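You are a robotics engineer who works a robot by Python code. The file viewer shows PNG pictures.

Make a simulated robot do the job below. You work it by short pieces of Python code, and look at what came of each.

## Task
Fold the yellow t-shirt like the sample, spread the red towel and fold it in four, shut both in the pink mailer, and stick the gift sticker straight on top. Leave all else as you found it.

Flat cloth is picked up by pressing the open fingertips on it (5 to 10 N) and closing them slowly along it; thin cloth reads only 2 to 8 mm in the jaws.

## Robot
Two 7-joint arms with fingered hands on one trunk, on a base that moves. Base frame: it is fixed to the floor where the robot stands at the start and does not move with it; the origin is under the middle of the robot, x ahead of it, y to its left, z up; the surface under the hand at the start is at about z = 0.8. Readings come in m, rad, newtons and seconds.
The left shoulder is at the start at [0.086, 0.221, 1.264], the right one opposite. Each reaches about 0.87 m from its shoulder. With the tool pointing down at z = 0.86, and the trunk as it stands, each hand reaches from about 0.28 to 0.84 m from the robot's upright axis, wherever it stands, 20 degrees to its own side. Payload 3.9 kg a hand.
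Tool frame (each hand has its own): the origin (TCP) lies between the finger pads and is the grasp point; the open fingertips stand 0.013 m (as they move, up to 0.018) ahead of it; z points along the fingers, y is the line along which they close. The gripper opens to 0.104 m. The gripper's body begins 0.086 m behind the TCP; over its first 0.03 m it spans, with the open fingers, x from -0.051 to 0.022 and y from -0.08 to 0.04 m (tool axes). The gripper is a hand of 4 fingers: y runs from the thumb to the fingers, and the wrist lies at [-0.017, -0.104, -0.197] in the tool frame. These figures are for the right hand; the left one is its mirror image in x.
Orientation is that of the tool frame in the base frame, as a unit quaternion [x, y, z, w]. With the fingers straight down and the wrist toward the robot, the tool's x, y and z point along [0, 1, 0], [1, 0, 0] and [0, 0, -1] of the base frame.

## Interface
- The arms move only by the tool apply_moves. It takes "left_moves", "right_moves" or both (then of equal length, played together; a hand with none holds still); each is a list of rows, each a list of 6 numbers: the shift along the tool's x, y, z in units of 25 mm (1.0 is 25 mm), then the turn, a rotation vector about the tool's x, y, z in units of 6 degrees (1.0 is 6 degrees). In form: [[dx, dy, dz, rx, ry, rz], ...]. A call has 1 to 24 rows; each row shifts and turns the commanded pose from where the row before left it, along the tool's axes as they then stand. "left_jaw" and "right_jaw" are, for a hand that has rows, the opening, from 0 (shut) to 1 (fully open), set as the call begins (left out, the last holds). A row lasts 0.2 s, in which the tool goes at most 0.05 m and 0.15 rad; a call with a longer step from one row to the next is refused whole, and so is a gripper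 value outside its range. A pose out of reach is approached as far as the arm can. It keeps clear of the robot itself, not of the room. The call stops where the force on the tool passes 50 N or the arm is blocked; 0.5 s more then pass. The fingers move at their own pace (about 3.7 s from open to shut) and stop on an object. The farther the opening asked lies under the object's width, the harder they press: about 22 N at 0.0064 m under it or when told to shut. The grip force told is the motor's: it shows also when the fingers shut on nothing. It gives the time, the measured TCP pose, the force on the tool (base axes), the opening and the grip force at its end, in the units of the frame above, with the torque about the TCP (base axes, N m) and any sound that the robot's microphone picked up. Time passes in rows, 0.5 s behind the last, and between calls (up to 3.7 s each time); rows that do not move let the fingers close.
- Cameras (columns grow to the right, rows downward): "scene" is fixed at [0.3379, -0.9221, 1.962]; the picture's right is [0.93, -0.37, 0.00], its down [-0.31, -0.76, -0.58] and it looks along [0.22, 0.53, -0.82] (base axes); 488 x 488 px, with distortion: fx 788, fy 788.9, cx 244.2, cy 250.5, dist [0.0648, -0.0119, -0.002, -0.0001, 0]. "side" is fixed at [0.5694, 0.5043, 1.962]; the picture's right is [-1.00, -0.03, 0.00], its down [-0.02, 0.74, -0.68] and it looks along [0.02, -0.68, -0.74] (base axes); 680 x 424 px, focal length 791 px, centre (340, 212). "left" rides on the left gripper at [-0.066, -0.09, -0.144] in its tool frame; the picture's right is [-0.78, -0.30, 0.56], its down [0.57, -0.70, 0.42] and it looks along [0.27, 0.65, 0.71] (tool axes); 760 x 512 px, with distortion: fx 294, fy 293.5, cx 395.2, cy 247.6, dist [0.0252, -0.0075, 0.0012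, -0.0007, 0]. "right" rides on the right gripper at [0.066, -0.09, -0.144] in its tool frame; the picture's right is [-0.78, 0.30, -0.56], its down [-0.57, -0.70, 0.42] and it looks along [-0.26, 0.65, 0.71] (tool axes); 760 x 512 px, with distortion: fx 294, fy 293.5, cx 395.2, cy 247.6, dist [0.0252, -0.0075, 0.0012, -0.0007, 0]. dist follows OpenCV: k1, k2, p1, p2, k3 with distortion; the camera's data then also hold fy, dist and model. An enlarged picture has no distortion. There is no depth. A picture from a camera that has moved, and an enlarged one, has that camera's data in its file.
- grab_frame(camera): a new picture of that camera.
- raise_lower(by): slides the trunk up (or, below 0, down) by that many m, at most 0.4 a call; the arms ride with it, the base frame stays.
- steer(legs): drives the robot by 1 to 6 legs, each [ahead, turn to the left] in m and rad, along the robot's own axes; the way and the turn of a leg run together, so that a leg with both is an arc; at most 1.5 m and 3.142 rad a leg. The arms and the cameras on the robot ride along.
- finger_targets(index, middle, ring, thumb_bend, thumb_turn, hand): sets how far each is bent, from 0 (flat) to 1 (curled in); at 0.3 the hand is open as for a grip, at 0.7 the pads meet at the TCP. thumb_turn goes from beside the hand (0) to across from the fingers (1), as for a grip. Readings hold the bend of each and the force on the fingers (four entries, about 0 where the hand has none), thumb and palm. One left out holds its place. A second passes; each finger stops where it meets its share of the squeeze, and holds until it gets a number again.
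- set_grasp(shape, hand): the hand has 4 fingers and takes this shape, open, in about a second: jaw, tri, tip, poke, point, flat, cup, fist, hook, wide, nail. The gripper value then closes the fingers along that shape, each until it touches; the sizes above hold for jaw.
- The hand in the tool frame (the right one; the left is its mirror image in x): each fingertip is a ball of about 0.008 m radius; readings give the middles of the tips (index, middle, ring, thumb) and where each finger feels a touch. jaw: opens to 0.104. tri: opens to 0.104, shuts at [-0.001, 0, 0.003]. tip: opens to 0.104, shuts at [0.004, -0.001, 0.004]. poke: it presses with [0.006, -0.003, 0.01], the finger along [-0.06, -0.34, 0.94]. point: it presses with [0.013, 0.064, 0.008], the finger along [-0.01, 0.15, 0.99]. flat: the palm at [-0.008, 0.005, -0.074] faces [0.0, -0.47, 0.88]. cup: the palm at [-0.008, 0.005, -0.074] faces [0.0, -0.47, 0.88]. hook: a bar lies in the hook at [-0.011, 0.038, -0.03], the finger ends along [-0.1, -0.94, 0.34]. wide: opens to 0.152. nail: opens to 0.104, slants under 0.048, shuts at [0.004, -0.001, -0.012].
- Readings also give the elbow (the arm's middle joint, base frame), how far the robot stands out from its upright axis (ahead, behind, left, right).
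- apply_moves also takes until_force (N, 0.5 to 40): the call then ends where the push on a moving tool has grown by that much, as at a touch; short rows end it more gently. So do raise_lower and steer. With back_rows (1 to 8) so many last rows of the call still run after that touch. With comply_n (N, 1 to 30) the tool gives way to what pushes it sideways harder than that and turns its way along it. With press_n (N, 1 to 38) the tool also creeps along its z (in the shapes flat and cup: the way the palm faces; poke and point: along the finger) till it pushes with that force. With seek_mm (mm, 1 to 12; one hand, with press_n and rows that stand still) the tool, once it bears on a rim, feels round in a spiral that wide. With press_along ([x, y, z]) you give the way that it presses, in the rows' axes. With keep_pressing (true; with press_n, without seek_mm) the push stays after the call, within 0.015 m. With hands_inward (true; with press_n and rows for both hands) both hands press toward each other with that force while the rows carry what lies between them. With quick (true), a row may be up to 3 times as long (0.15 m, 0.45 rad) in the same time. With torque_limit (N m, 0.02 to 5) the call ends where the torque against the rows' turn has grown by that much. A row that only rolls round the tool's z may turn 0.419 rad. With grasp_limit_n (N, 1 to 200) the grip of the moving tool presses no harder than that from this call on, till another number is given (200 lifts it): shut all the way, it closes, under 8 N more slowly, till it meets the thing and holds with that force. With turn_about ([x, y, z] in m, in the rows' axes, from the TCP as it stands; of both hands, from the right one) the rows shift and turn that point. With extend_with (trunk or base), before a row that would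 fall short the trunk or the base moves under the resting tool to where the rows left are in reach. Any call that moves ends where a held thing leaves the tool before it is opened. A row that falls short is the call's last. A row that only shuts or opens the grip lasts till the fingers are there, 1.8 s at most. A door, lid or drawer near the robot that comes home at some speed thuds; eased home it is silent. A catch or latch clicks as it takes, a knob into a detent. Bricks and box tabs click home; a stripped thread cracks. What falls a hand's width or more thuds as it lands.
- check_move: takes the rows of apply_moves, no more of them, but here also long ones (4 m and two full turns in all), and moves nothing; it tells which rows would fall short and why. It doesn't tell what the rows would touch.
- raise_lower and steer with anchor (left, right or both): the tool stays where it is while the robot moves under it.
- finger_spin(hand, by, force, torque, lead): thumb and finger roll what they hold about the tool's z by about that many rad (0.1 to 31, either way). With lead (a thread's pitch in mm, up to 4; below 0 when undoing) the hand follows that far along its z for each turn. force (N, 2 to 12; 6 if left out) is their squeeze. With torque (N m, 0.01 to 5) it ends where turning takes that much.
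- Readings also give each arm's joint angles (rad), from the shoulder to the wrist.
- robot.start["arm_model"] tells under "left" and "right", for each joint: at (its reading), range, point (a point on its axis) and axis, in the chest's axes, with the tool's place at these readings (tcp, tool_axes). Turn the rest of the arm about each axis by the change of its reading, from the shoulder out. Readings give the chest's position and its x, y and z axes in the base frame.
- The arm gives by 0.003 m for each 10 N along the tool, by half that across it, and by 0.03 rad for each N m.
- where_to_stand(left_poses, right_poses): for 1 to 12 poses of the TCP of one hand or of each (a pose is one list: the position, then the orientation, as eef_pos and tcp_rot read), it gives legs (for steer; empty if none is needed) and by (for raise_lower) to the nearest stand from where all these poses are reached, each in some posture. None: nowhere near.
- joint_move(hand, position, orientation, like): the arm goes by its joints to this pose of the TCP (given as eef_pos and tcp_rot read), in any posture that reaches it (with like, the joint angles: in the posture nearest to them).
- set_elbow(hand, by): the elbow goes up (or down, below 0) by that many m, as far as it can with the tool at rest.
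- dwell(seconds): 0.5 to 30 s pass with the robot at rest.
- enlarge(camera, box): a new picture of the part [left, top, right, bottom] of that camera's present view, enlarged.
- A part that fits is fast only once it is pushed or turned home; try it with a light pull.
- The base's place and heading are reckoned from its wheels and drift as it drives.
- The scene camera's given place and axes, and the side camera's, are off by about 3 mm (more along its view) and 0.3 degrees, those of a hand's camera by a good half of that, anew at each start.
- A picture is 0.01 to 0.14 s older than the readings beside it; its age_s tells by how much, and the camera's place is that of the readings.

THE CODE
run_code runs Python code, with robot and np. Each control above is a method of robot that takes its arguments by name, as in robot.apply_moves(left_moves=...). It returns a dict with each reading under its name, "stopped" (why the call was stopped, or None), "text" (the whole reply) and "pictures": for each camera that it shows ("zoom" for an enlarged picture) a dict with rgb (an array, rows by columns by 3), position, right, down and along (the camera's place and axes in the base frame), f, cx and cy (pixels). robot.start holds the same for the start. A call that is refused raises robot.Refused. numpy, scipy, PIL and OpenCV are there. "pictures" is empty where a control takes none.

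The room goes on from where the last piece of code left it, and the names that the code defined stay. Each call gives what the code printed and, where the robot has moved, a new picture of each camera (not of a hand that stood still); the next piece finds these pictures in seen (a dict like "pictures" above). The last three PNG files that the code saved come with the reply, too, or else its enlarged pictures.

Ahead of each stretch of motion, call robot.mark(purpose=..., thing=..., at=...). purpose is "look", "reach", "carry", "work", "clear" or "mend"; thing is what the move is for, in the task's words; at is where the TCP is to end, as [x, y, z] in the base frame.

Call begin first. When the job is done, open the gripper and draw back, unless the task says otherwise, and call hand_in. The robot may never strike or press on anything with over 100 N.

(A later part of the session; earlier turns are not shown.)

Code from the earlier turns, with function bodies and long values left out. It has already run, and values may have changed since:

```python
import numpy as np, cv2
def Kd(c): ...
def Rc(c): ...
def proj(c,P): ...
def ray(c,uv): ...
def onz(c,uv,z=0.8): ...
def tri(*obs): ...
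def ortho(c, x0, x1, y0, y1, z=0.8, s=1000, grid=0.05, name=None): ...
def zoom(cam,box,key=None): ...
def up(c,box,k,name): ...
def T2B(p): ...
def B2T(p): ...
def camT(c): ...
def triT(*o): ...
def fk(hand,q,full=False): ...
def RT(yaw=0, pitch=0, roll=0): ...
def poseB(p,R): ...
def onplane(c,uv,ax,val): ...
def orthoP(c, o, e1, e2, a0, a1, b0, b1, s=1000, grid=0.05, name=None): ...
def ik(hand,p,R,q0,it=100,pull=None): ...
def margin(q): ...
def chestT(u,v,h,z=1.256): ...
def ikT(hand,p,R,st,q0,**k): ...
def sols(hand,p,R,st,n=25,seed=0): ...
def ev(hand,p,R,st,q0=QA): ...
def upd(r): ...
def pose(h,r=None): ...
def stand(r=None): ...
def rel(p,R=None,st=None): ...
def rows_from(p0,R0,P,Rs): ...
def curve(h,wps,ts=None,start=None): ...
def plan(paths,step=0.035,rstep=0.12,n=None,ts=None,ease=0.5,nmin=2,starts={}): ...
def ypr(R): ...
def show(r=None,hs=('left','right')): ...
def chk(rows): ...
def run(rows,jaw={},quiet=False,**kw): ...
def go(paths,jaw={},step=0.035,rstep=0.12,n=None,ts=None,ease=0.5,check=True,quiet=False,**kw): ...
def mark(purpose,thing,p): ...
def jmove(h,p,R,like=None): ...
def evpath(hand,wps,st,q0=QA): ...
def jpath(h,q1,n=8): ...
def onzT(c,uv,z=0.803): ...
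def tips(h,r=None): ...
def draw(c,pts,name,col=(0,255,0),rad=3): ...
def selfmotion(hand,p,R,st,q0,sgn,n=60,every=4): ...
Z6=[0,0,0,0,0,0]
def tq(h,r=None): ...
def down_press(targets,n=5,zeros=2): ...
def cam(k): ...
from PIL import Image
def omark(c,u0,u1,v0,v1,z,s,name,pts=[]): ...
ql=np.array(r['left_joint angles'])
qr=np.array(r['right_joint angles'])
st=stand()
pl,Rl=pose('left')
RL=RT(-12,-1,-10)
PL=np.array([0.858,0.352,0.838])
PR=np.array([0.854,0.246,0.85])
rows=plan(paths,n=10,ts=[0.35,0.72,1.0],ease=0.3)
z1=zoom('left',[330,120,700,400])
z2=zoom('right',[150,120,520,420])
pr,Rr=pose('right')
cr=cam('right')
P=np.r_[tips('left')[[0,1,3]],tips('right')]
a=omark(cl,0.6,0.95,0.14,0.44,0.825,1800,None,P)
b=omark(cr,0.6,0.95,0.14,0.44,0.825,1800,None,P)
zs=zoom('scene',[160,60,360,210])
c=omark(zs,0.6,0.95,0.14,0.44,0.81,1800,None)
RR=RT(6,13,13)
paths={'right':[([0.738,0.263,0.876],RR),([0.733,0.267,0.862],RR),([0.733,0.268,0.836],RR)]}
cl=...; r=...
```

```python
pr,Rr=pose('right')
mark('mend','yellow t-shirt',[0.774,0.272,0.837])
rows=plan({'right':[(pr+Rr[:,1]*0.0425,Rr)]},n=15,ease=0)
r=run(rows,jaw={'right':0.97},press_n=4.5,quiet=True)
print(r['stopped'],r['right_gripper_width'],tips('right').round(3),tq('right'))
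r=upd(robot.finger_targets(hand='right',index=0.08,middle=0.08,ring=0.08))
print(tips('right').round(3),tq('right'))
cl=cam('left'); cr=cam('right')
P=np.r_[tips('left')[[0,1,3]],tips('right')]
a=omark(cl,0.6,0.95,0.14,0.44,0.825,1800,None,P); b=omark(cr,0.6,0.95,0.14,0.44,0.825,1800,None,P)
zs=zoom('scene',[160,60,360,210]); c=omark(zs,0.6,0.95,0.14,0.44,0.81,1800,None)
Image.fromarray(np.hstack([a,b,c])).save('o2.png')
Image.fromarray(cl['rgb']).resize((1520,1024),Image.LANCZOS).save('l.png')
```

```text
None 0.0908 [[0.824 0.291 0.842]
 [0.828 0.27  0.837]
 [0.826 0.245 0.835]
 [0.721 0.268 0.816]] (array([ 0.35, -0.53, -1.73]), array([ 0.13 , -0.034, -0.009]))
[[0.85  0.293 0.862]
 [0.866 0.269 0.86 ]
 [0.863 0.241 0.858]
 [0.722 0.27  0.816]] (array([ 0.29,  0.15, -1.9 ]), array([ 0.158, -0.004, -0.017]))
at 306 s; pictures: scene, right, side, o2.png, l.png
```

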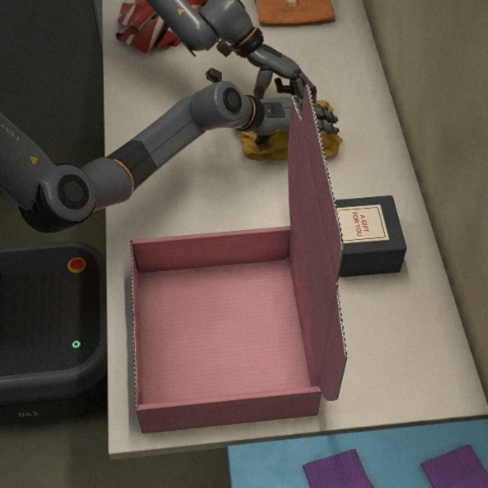

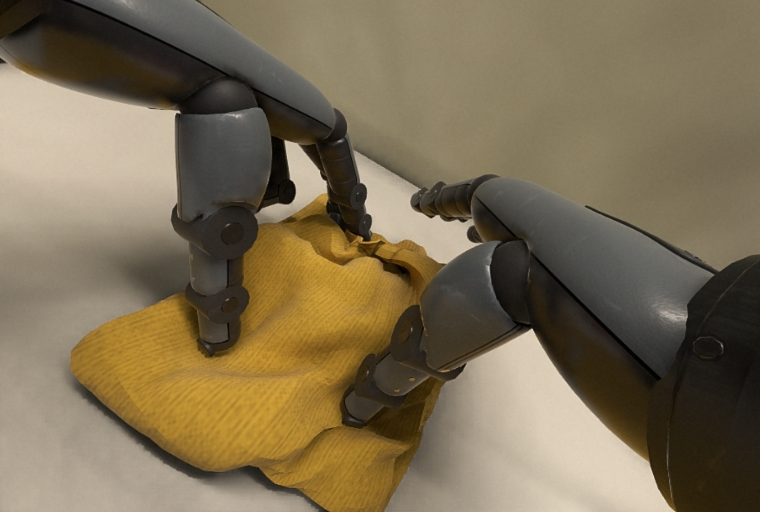

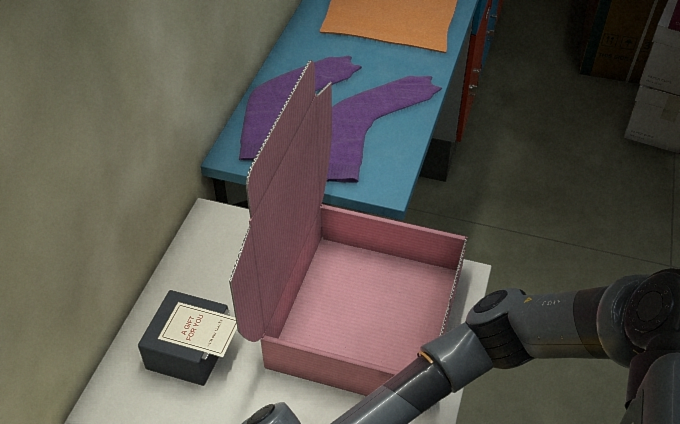

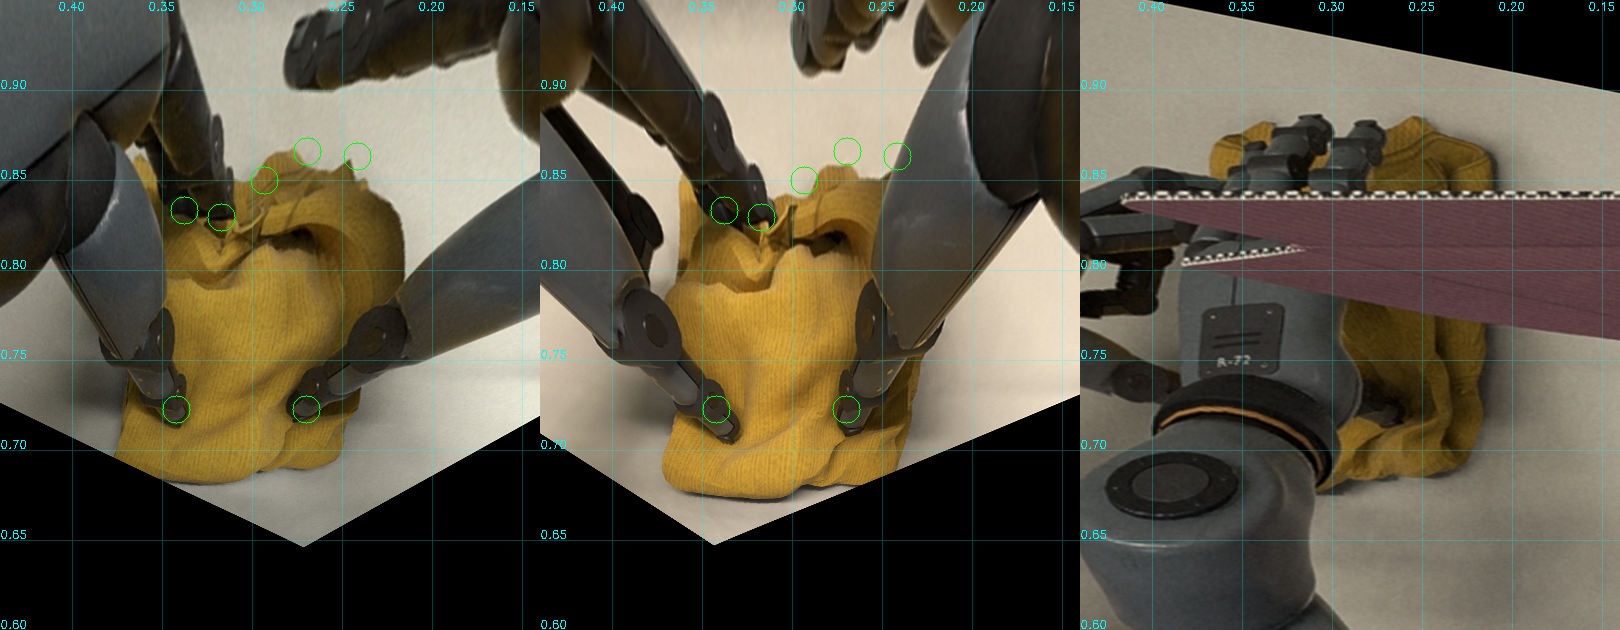

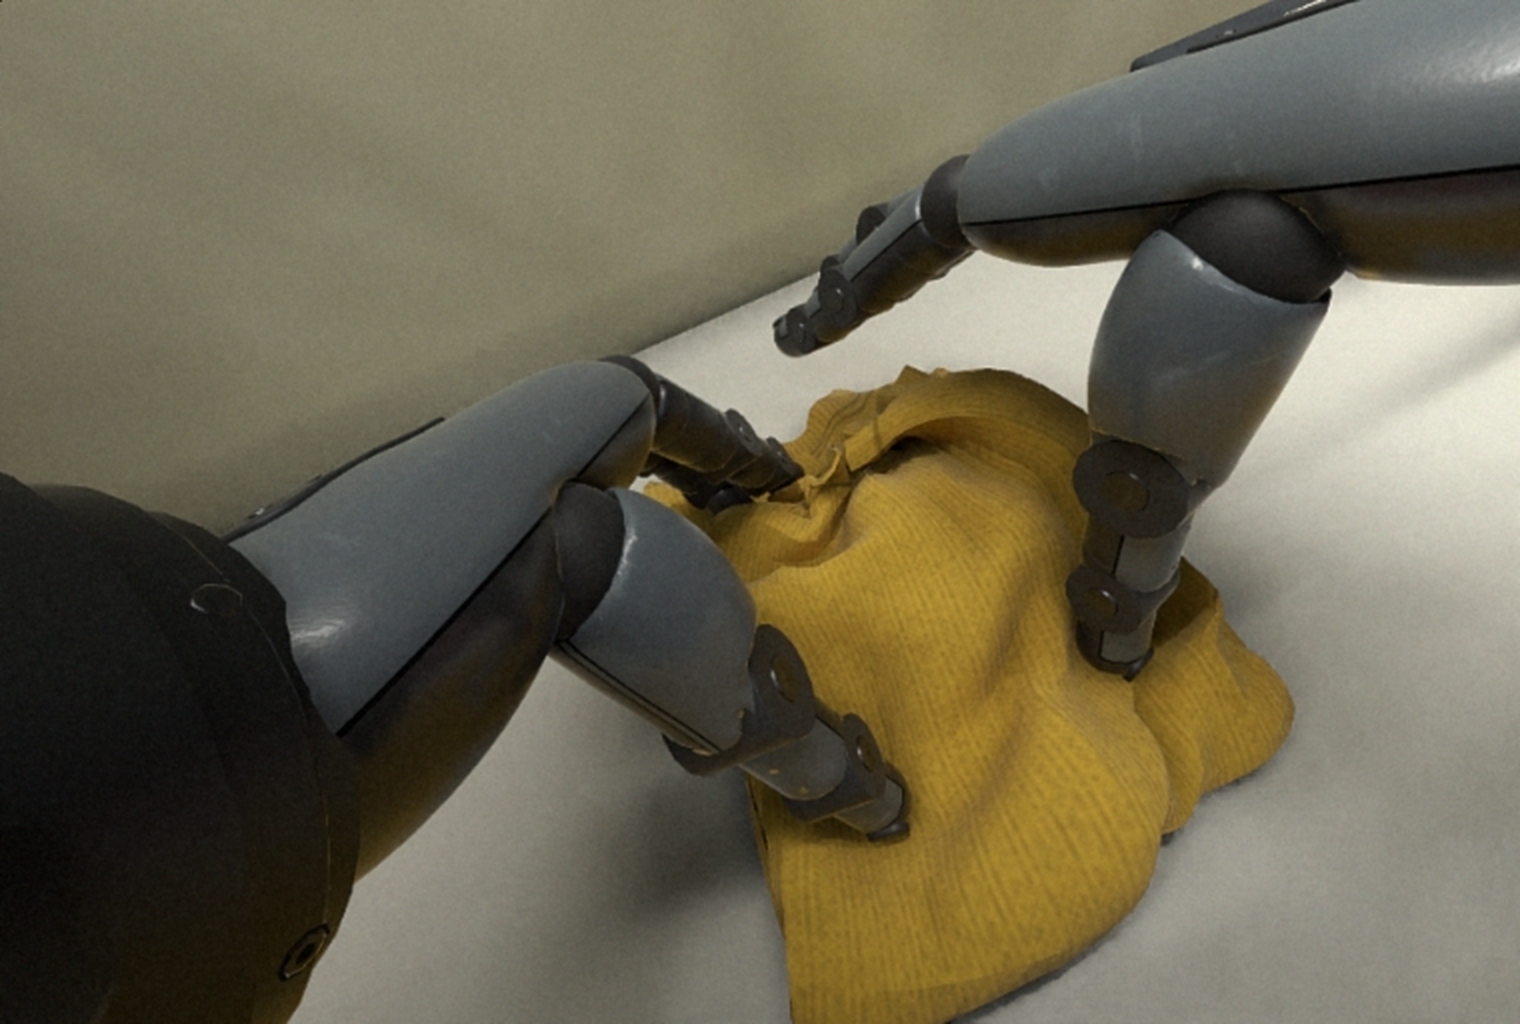

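```python
pl,Rl=pose('left'); pr,Rr=pose('right')
RL=RT(-12,-1,-10); RR=RT(12,-2,8)
PL=np.array([0.857,0.350,0.85]); PR=np.array([0.852,0.244,0.862])
paths={'left':[(pl+[0,0,0.042],Rl),([0.825,0.348,0.872],RT(-11,1,-14)),(PL,RL)],
       'right':[(pr+[0,0,0.042],Rr),([0.82,0.25,0.884],RT(10,3,9)),(PR,RR)]}
mark('reach','yellow t-shirt',PR)
r=go(paths,n=4,quiet=True) if False else None
rows=plan(paths,n=11,ts=[0.33,0.72,1.0],ease=0.2); t=chk(rows); print(t)
if 'would fall short' not in t:
    r=run({h:v[:3] for h,v in rows.items()},jaw={'right':0.97},quiet=True); print(r['stopped'])
    r=run({h:v[3:] for h,v in rows.items()},jaw={'right':0.68,'left':0.66})
cl=cam('left'); cr=cam('right')
P=np.r_[tips('left')[[0,1,3]],tips('right')]; print(P.round(3))
a=omark(cl,0.6,0.95,0.14,0.44,0.815,1800,None,P); b=omark(cr,0.6,0.95,0.14,0.44,0.815,1800,None,P)
zs=zoom('scene',[160,60,360,210]); c=omark(zs,0.6,0.95,0.14,0.44,0.81,1800,None)
Image.fromarray(np.hstack([a,b,c])).save('o2.png')
```

```text
every row is in reach
None
left [0.8568 0.3512 0.8483] (np.float64(-11.7), array([-0.051, -0.165, -0.985])) F [0.3 0.2 0. ] w 0.0673 g 0.0 ff [0.0, 0.0, 0.1, 0.1, 0.0, 0.0] elb [0.47 0.57 1.15] q [ 1.11  0.49 -1.39  1.    1.03 -0.59  0.82]
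right [0.8511 0.2453 0.8618] (np.float64(12.3), array([-0.061,  0.127, -0.99 ])) F [-0.2 -0.2  0.6] w 0.0726 g 0.2 ff [0.1, 0.1, 0.1, 0.0, 0.1, 0.1] elb [0.46 0.02 1.12] q [ 0.98  0.42 -1.07  1.03  0.82 -0.79  0.71]
   left joints allow a turn about the tool's z of : [0.175, -0.698]
   right joints allow a turn about the tool's z of : [0.698, -0.524]
t 309.7 stand [0.122 0.288 0.073 1.253]
[[0.896 0.331 0.846]
 [0.9   0.353 0.842]
 [0.814 0.359 0.846]
 [0.89  0.266 0.857]
 [0.895 0.244 0.855]
 [0.9   0.222 0.856]
 [0.808 0.236 0.86 ]]
at 310 s; pictures: scene, right, left, side, o2.png
```

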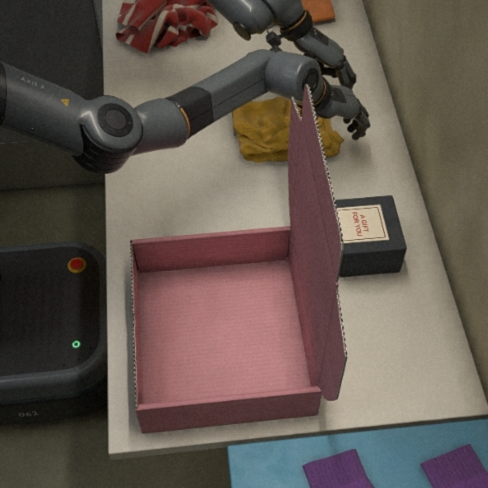

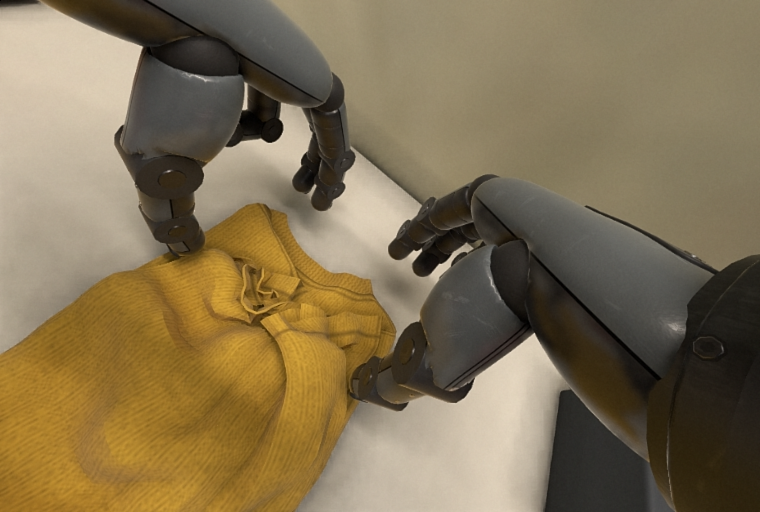

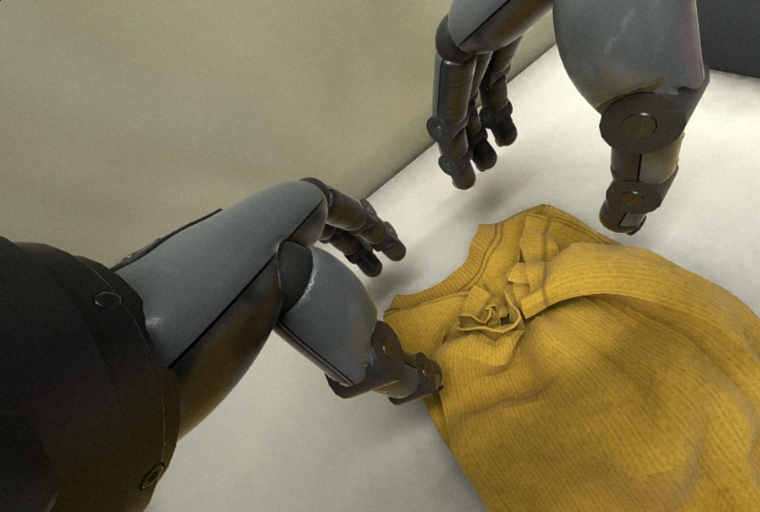

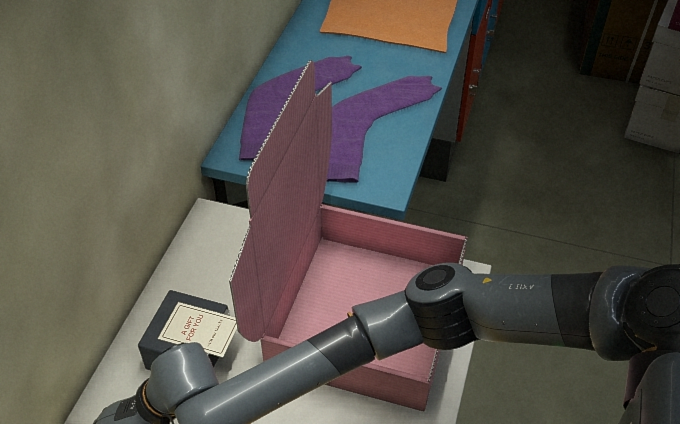

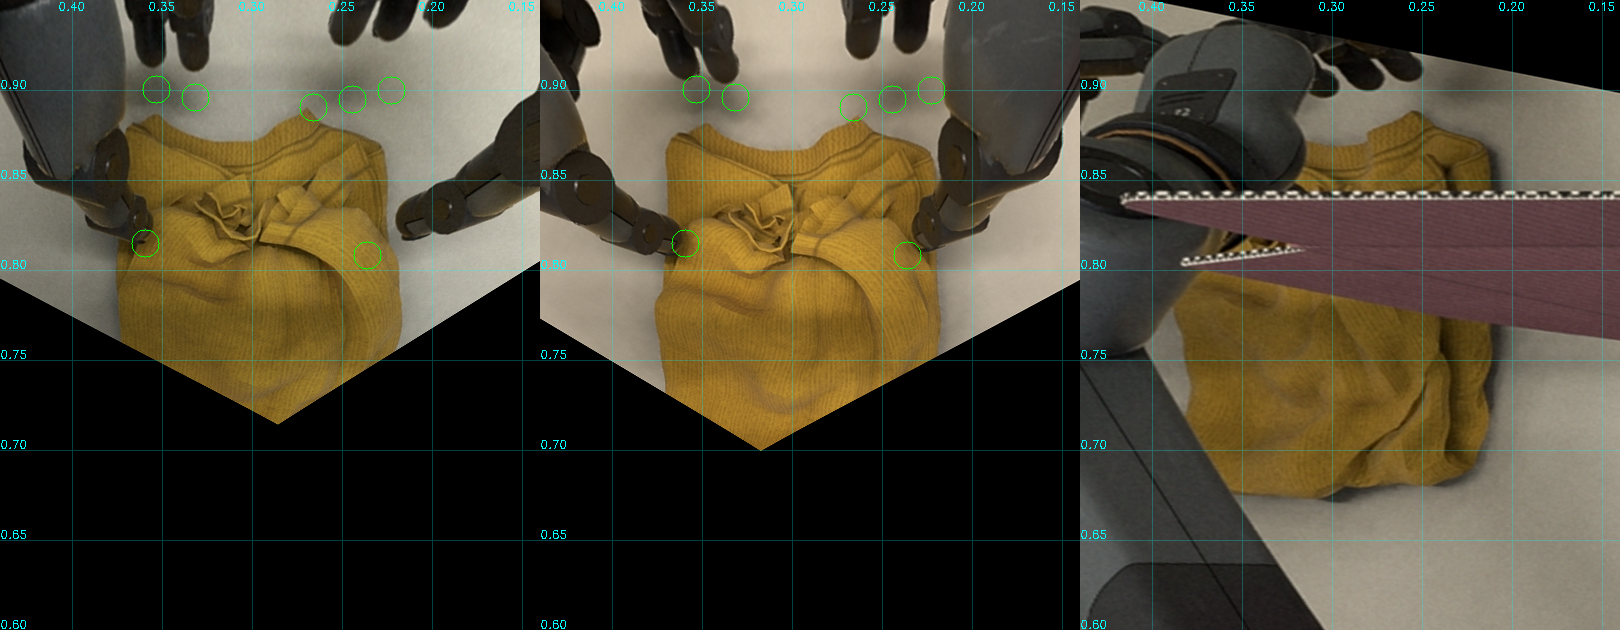

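```python
RL=RT(-12,-2.5,-10); RR=RT(12,-4.5,8)
mark('reach','yellow t-shirt',[0.825,0.243,0.818])
r=go({'left':[([0.840,0.347,0.838],RL)],'right':[([0.844,0.246,0.845],RR)]},n=3,jaw={'left':0.56,'right':0.54},quiet=True)
r=down_press({'left':([0.839,0.346,0.818],RL),'right':([0.844,0.246,0.820],RR)},n=6,zeros=3)
print(r['stopped'],pose('left')[0],pose('right')[0],tq('left'),tq('right')); print(np.r_[tips('left')[[0,1,3]],tips('right')].round(3))
pl,Rl=pose('left'); pr,Rr=pose('right')
rows=plan({'left':[(pl+[-0.018,0.004,0],Rl)],'right':[(pr+[-0.017,-0.003,0],Rr)]},n=7,ease=0)
r=run(rows,jaw={'left':0.18,'right':0.18},press_n=6)
cl=cam('left'); cr=cam('right')
P=np.r_[tips('left')[[0,1,3]],tips('right')]; print(P.round(3))
Image.fromarray(cr['rgb']).resize((1520,1024),Image.LANCZOS).save('r.png')
Image.fromarray(cl['rgb']).resize((1520,1024),Image.LANCZOS).save('l.png')
z2=zoom('scene',[230,70,380,190]); Image.fromarray(z2['rgb']).save('z2.png')
```

```text
None [0.8391 0.3453 0.8181] [0.8427 0.2475 0.8168] (array([-0.06,  0.26, -5.8 ]), array([0.155, 0.034, 0.002])) (array([ 0.07,  0.39, -5.8 ]), array([ 0.276,  0.009, -0.012]))
[[0.873 0.327 0.814]
 [0.877 0.348 0.811]
 [0.802 0.353 0.817]
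 [0.874 0.265 0.812]
 [0.879 0.245 0.808]
 [0.885 0.224 0.809]
 [0.806 0.24  0.817]]
left [0.8223 0.3472 0.8175] (np.float64(-12.1), array([-0.076, -0.163, -0.984])) F [ 1.9 -1.   7.4] w 0.0158 g 1.9 ff [0.0, 0.0, 0.1, 0.1, 0.0, 0.0] elb [0.46 0.59 1.14] q [ 1.03  0.52 -1.39  1.1   0.91 -0.6   0.91]
right [0.8253 0.2457 0.8155] (np.float64(11.9), array([-0.101,  0.122, -0.987])) F [1.3 0.3 4.4] w 0.0104 g 2.7 ff [0.1, 0.0, 0.0, 0.1, 0.1, 0.0] elb [0.45 0.02 1.1 ] q [ 0.91  0.39 -1.09  1.01  0.77 -0.77  0.73]
   left joints allow a turn about the tool's z of : [0.175, -0.698]
   right joints allow a turn about the tool's z of : [0.524, -0.524]
t 314.8 stand [0.122 0.288 0.073 1.253]
[[0.835 0.336 0.814]
 [0.838 0.355 0.811]
 [0.81  0.348 0.817]
 [0.833 0.255 0.813]
 [0.839 0.238 0.809]
 [0.838 0.218 0.81 ]
 [0.813 0.244 0.815]]
at 316 s; pictures: scene, right, left, side, r.png, l.png, z2.png
```

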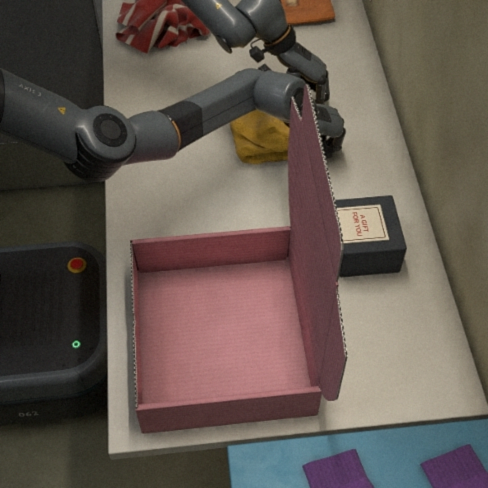

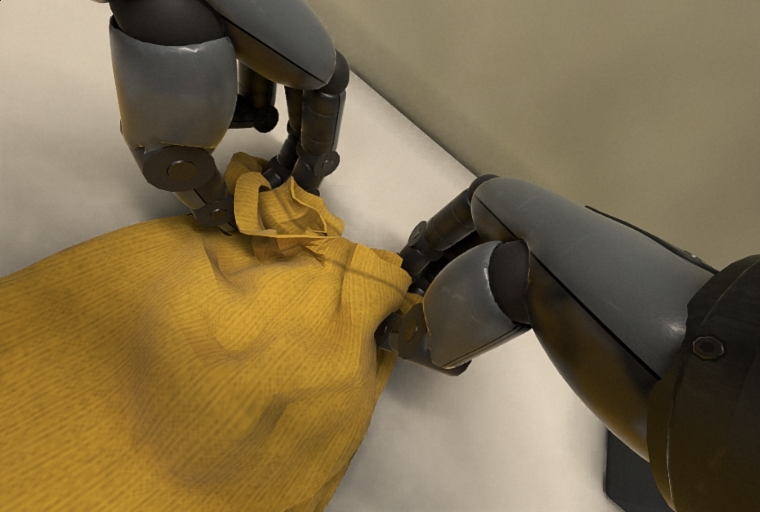

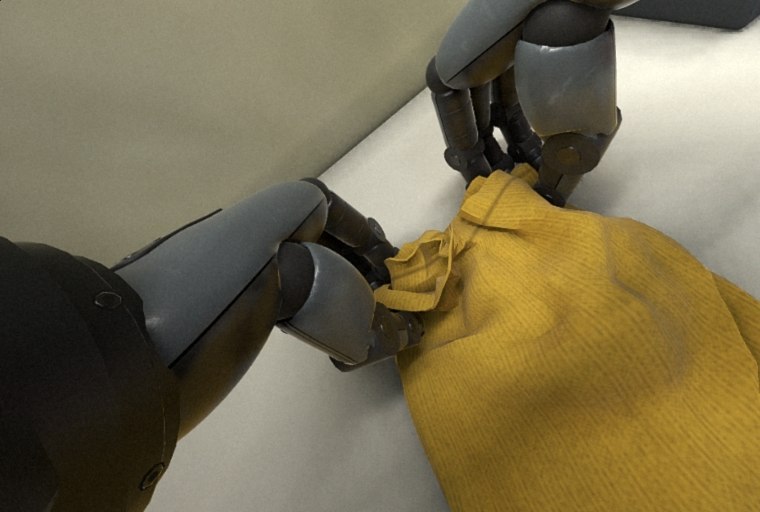

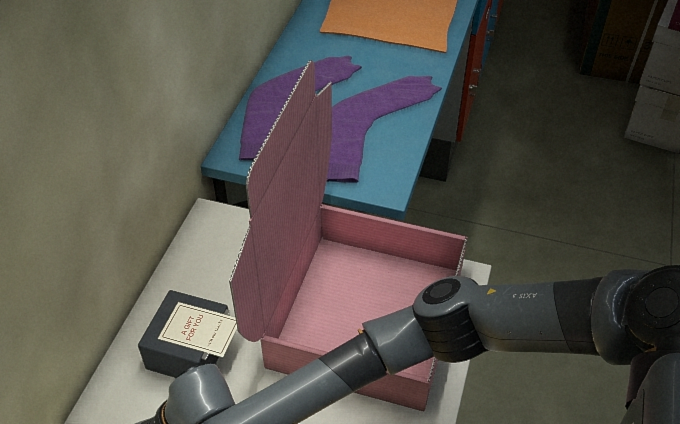

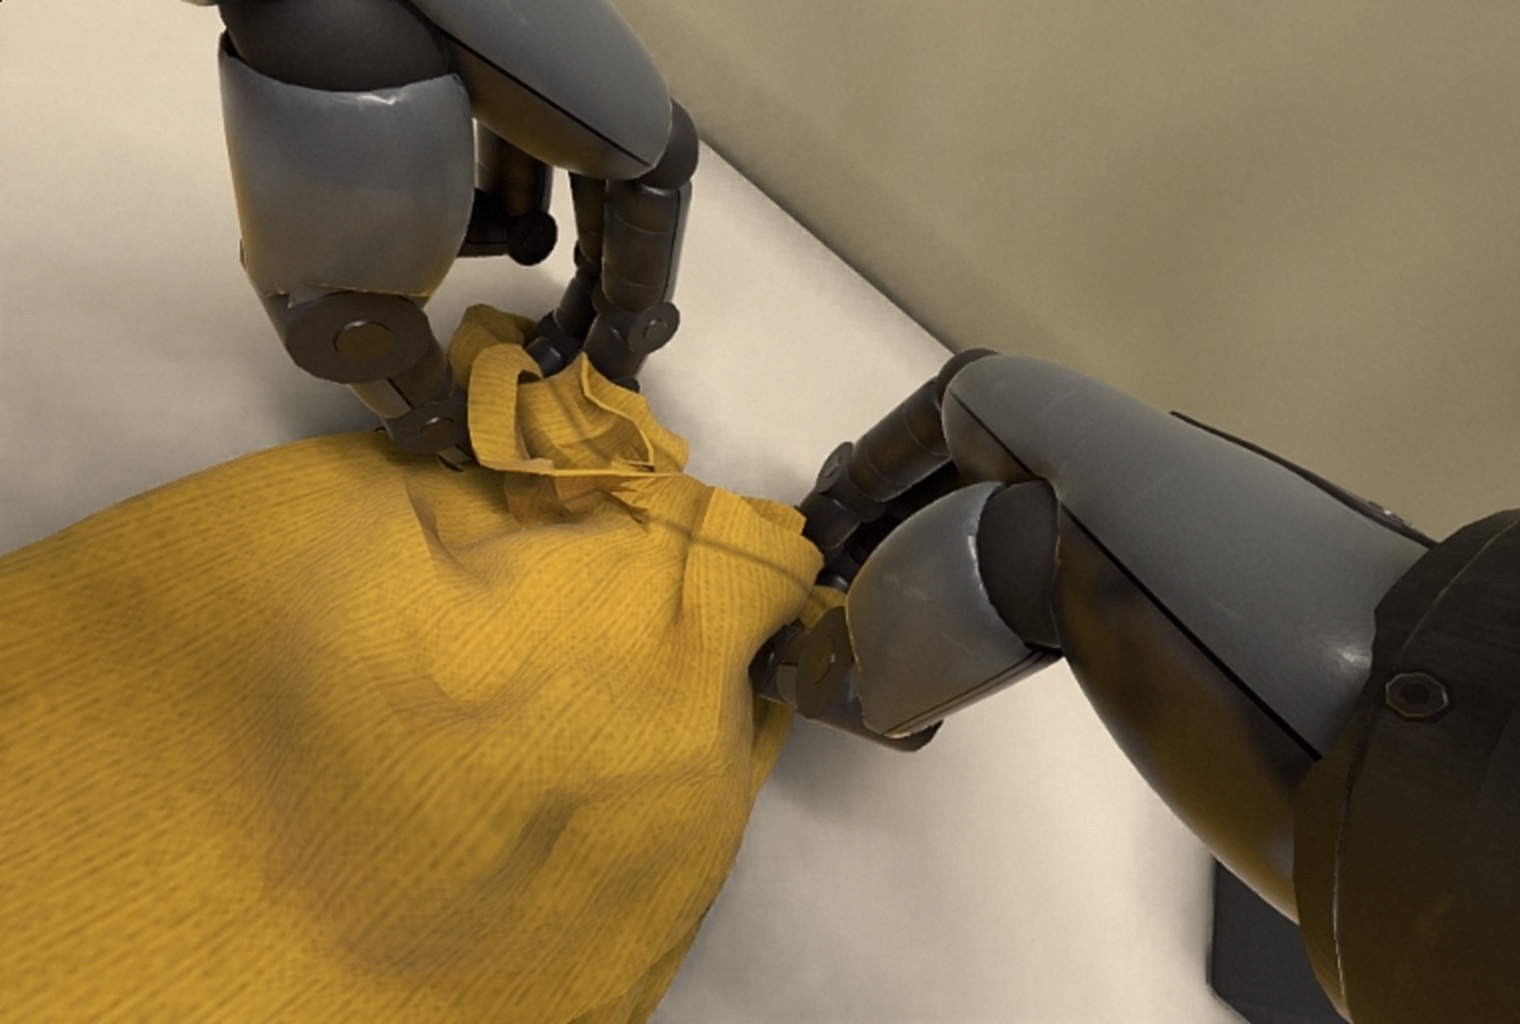

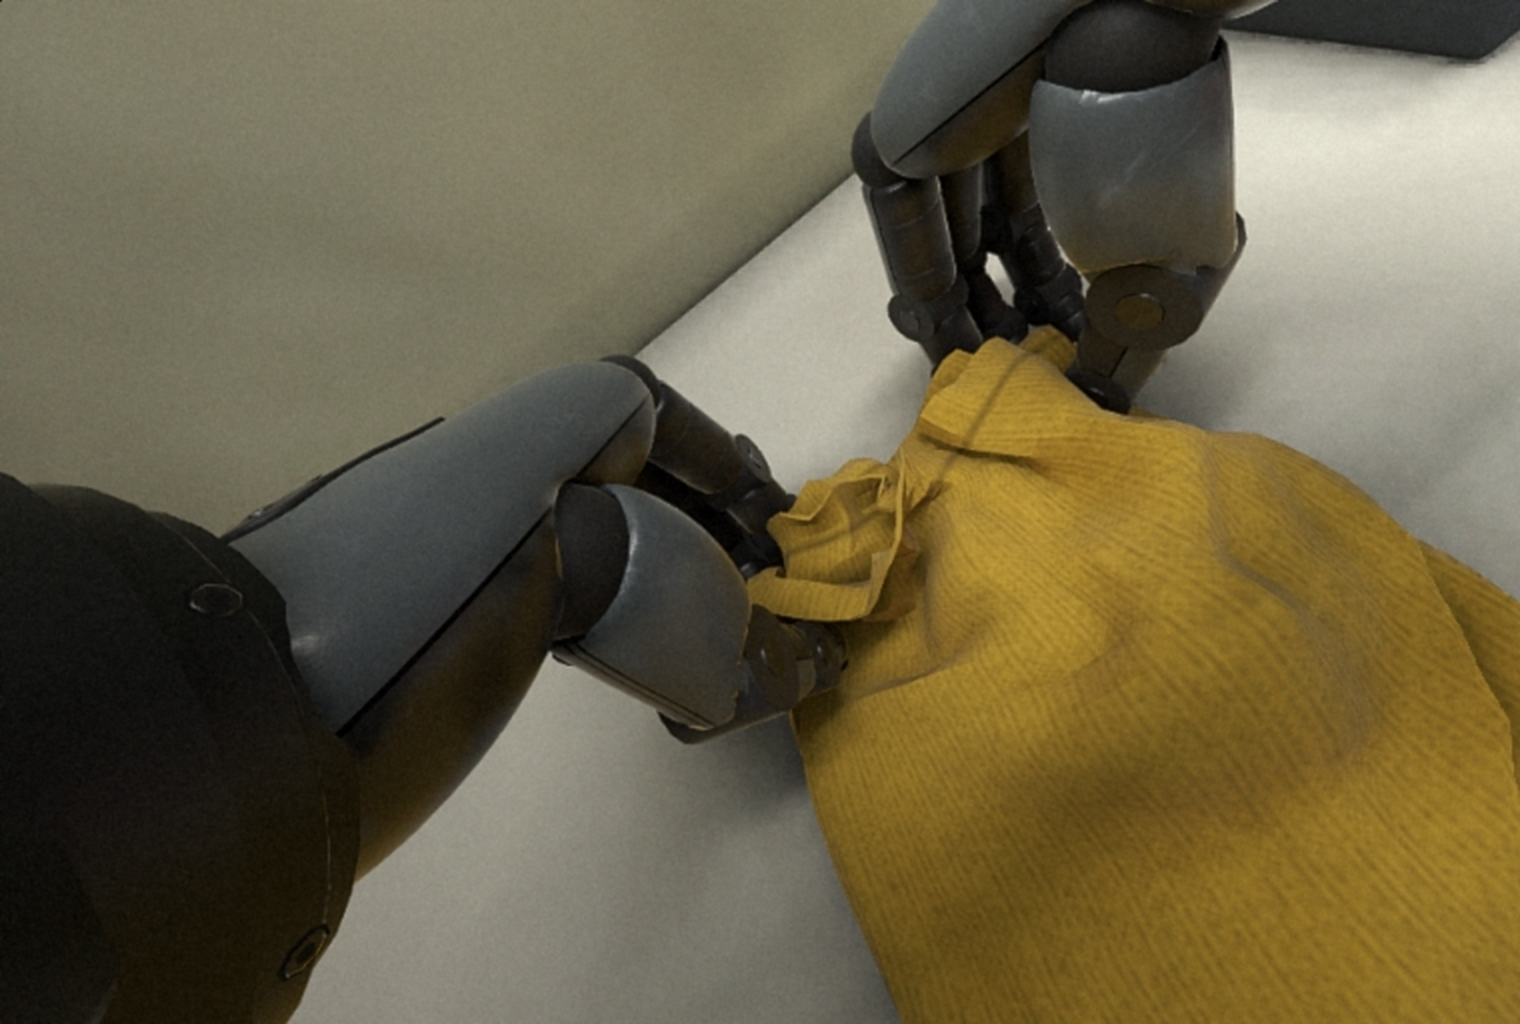

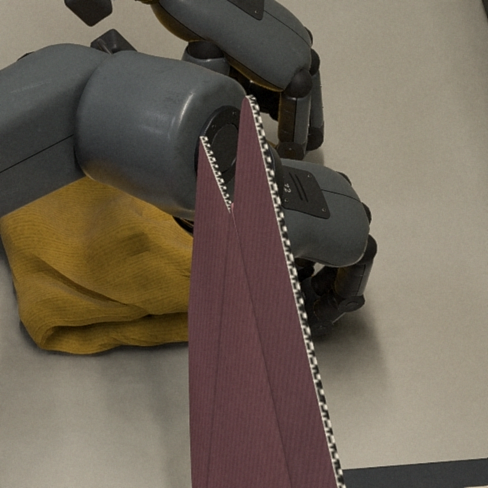

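```python
show()
cl=cam('left'); cr=cam('right')
print(B2T(cl['position']),B2T(cr['position']))
pl,Rl=pose('left'); pr,Rr=pose('right')
print(pl+Rl@[-0.066,-0.09,-0.144],pr+Rr@[0.066,-0.09,-0.144])
Image.fromarray(np.hstack([cl['rgb'],cr['rgb']])).save('l.png')
```

```text
left [0.8223 0.3472 0.8175] (np.float64(-12.1), array([-0.076, -0.163, -0.984])) F [ 1.9 -1.   7.4] w 0.0158 g 1.9 ff [0.0, 0.0, 0.1, 0.1, 0.0, 0.0] elb [0.46 0.59 1.14] q [ 1.03  0.52 -1.39  1.1   0.91 -0.6   0.91]
right [0.8253 0.2457 0.8155] (np.float64(11.9), array([-0.101,  0.122, -0.987])) F [1.3 0.3 4.4] w 0.0104 g 2.7 ff [0.1, 0.0, 0.0, 0.1, 0.1, 0.0] elb [0.45 0.02 1.1 ] q [ 0.91  0.39 -1.09  1.01  0.77 -0.77  0.73]
   left joints allow a turn about the tool's z of : [0.175, -0.698]
   right joints allow a turn about the tool's z of : [0.524, -0.524]
t 314.8 stand [0.122 0.288 0.073 1.253]
[0.7328 0.3261 0.974 ] [0.7393 0.2733 0.9738]
[0.7323 0.3259 0.9744] [0.7392 0.2737 0.9736]
at 316 s; pictures: l.png
```

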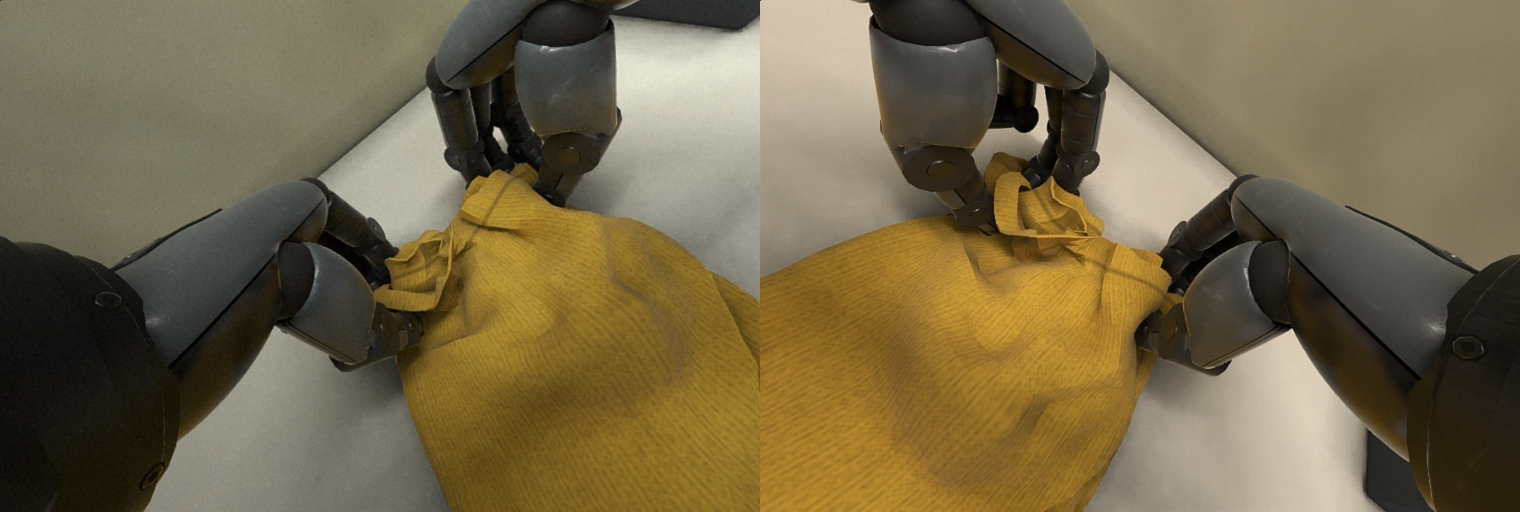

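```python
mark('carry','yellow t-shirt',[0.55,-0.10,0.835])
pl,Rl=pose('left'); pr,Rr=pose('right')
RL=RT(-14,3,-10); RR=RT(14,3,8)
rows=plan({'left':[(pl+[0,0,0.01],Rl),([0.79,0.349,0.90],RL)],'right':[(pr+[0,0,0.01],Rr),([0.793,0.243,0.90],RR)]},n=7,ts=[0.3,1.0],ease=0.2)
rows={h:[Z6]*2+v for h,v in rows.items()}
print(chk(rows))
r=run(rows,jaw={'left':0.0,'right':0.0})
cl=cam('left'); cr=cam('right')
Image.fromarray(np.hstack([cl['rgb'],cr['rgb']])).save('l.png')
z2=zoom('scene',[210,60,380,190]); Image.fromarray(z2['rgb']).save('z2.png')
```

```text
every row is in reach
left [0.7897 0.3502 0.8955] (np.float64(-13.9), array([ 0.006, -0.173, -0.985])) F [ 0.2 -0.8 -0.2] w 0.008 g 22.2 ff [0.0, 0.0, 0.1, 0.0, 0.1, 0.0] elb [0.44 0.66 1.16] q [ 1.    0.78 -1.32  1.55  0.7  -0.71  1.1 ]
right [0.7943 0.2418 0.8974] (np.float64(14.1), array([ 0.009,  0.143, -0.99 ])) F [ 0.2  0.4 -0.2] w 0.0 g 22.4 ff [0.0, 0.0, 0.0, 0.1, 0.0, 0.0] elb [ 0.42 -0.05  1.1 ] q [ 0.8   0.62 -1.    1.51  0.6  -0.9   0.87]
   left joints allow a turn about the tool's z of : [0.349, -0.873]
   right joints allow a turn about the tool's z of : [0.873, -1.396]
t 318.2 stand [0.122 0.288 0.073 1.253]
at 319 s; pictures: scene, right, left, side, l.png, z2.png
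```

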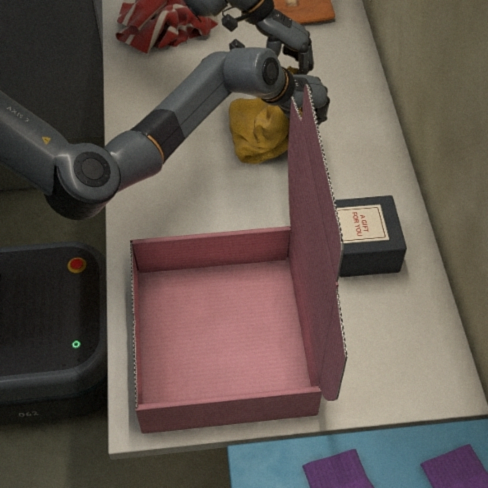

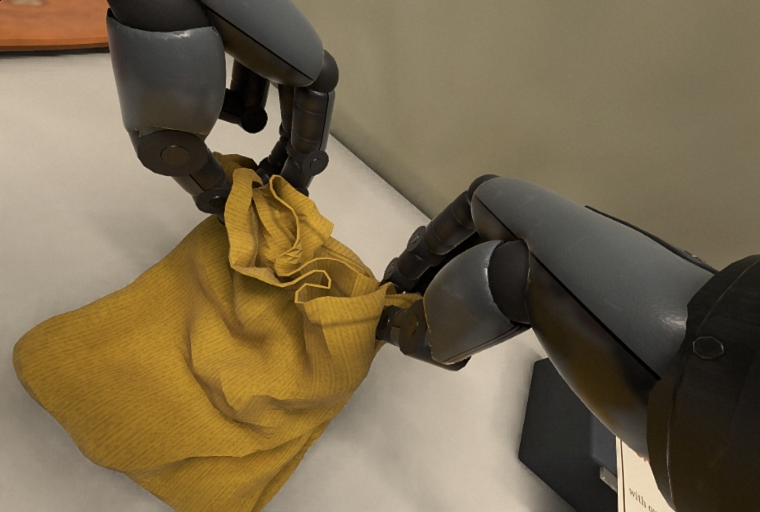

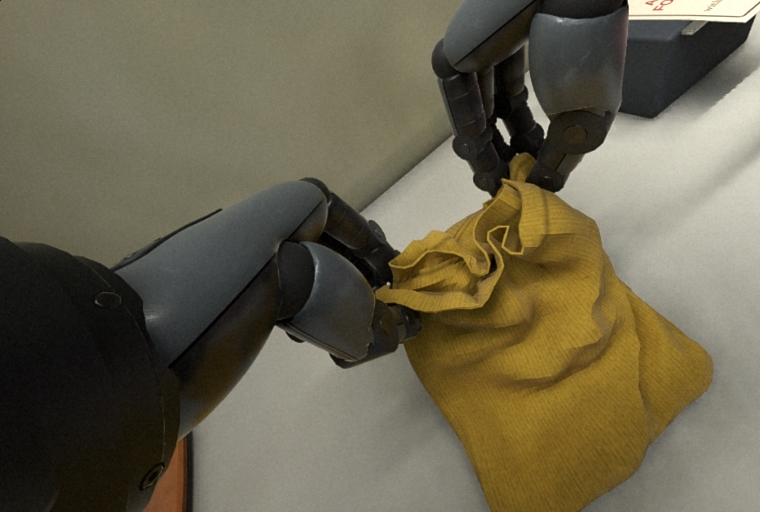

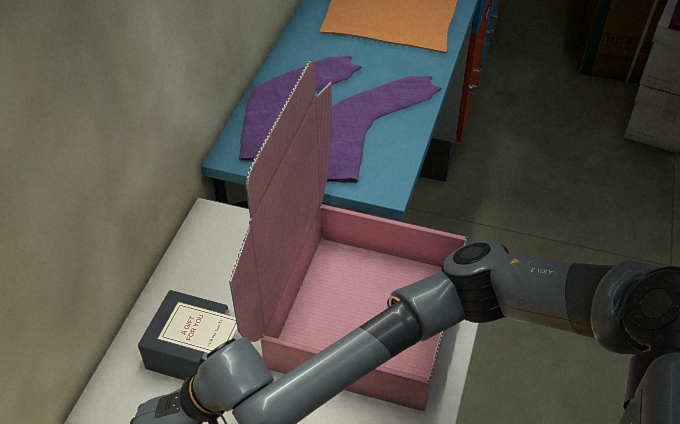

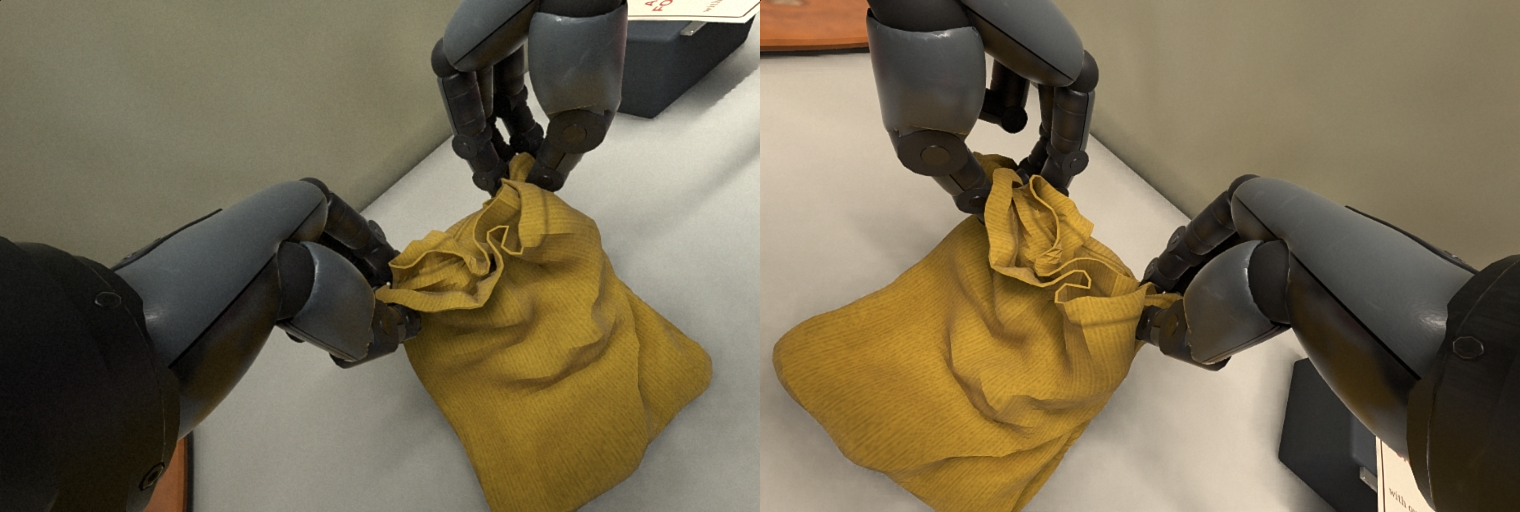

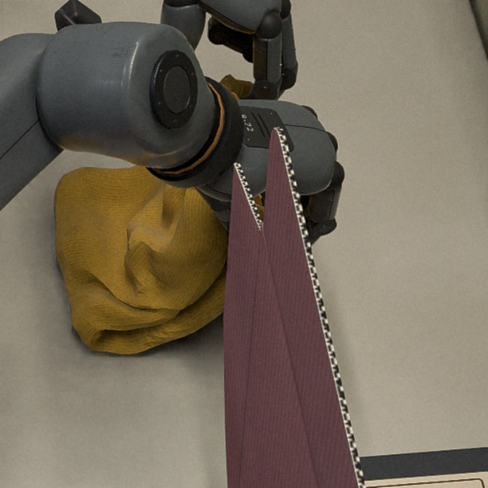

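```python
RL=RT(-16,8,-8); RR=RT(16,8,8)
paths={'left':[([0.725,0.349,0.975],RL),([0.675,0.345,1.04],RL),([0.66,0.343,1.10],RL)],
       'right':[([0.727,0.238,0.975],RR),([0.675,0.233,1.04],RR),([0.66,0.231,1.10],RR)]}
r=go(paths,step=0.03,ease=0.5)
cl=cam('left'); cr=cam('right')
Image.fromarray(np.hstack([cl['rgb'],cr['rgb']])).save('l.png')
z2=zoom('scene',[150,20,350,200]); Image.fromarray(z2['rgb']).save('z2.png')
```

```text
left [0.6594 0.3435 1.1003] (np.float64(-16.1), array([ 0.09, -0.18, -0.98])) F [ 0.1 -0.9  0. ] w 0.008 g 21.9 ff [0.1, 0.0, 0.1, 0.1, 0.1, 0.0] elb [0.39 0.74 1.25] q [ 1.08  1.2  -1.08  2.33  0.81 -1.08  1.27]
right [0.6588 0.231  1.1002] (np.float64(15.9), array([ 0.095,  0.175, -0.98 ])) F [0.1 0.3 0.3] w 0.0 g 21.9 ff [0.0, 0.0, 0.0, 0.1, 0.1, 0.0] elb [ 0.39 -0.14  1.16] q [ 0.76  1.   -0.74  2.32  0.73 -1.3   1.08]
   left joints allow a turn about the tool's z of : [4.014, -1.745]
   right joints allow a turn about the tool's z of : [1.745, -4.014]
t 321.5 stand [0.122 0.288 0.073 1.253]
at 324 s; pictures: scene, right, left, side, l.png, z2.png
```

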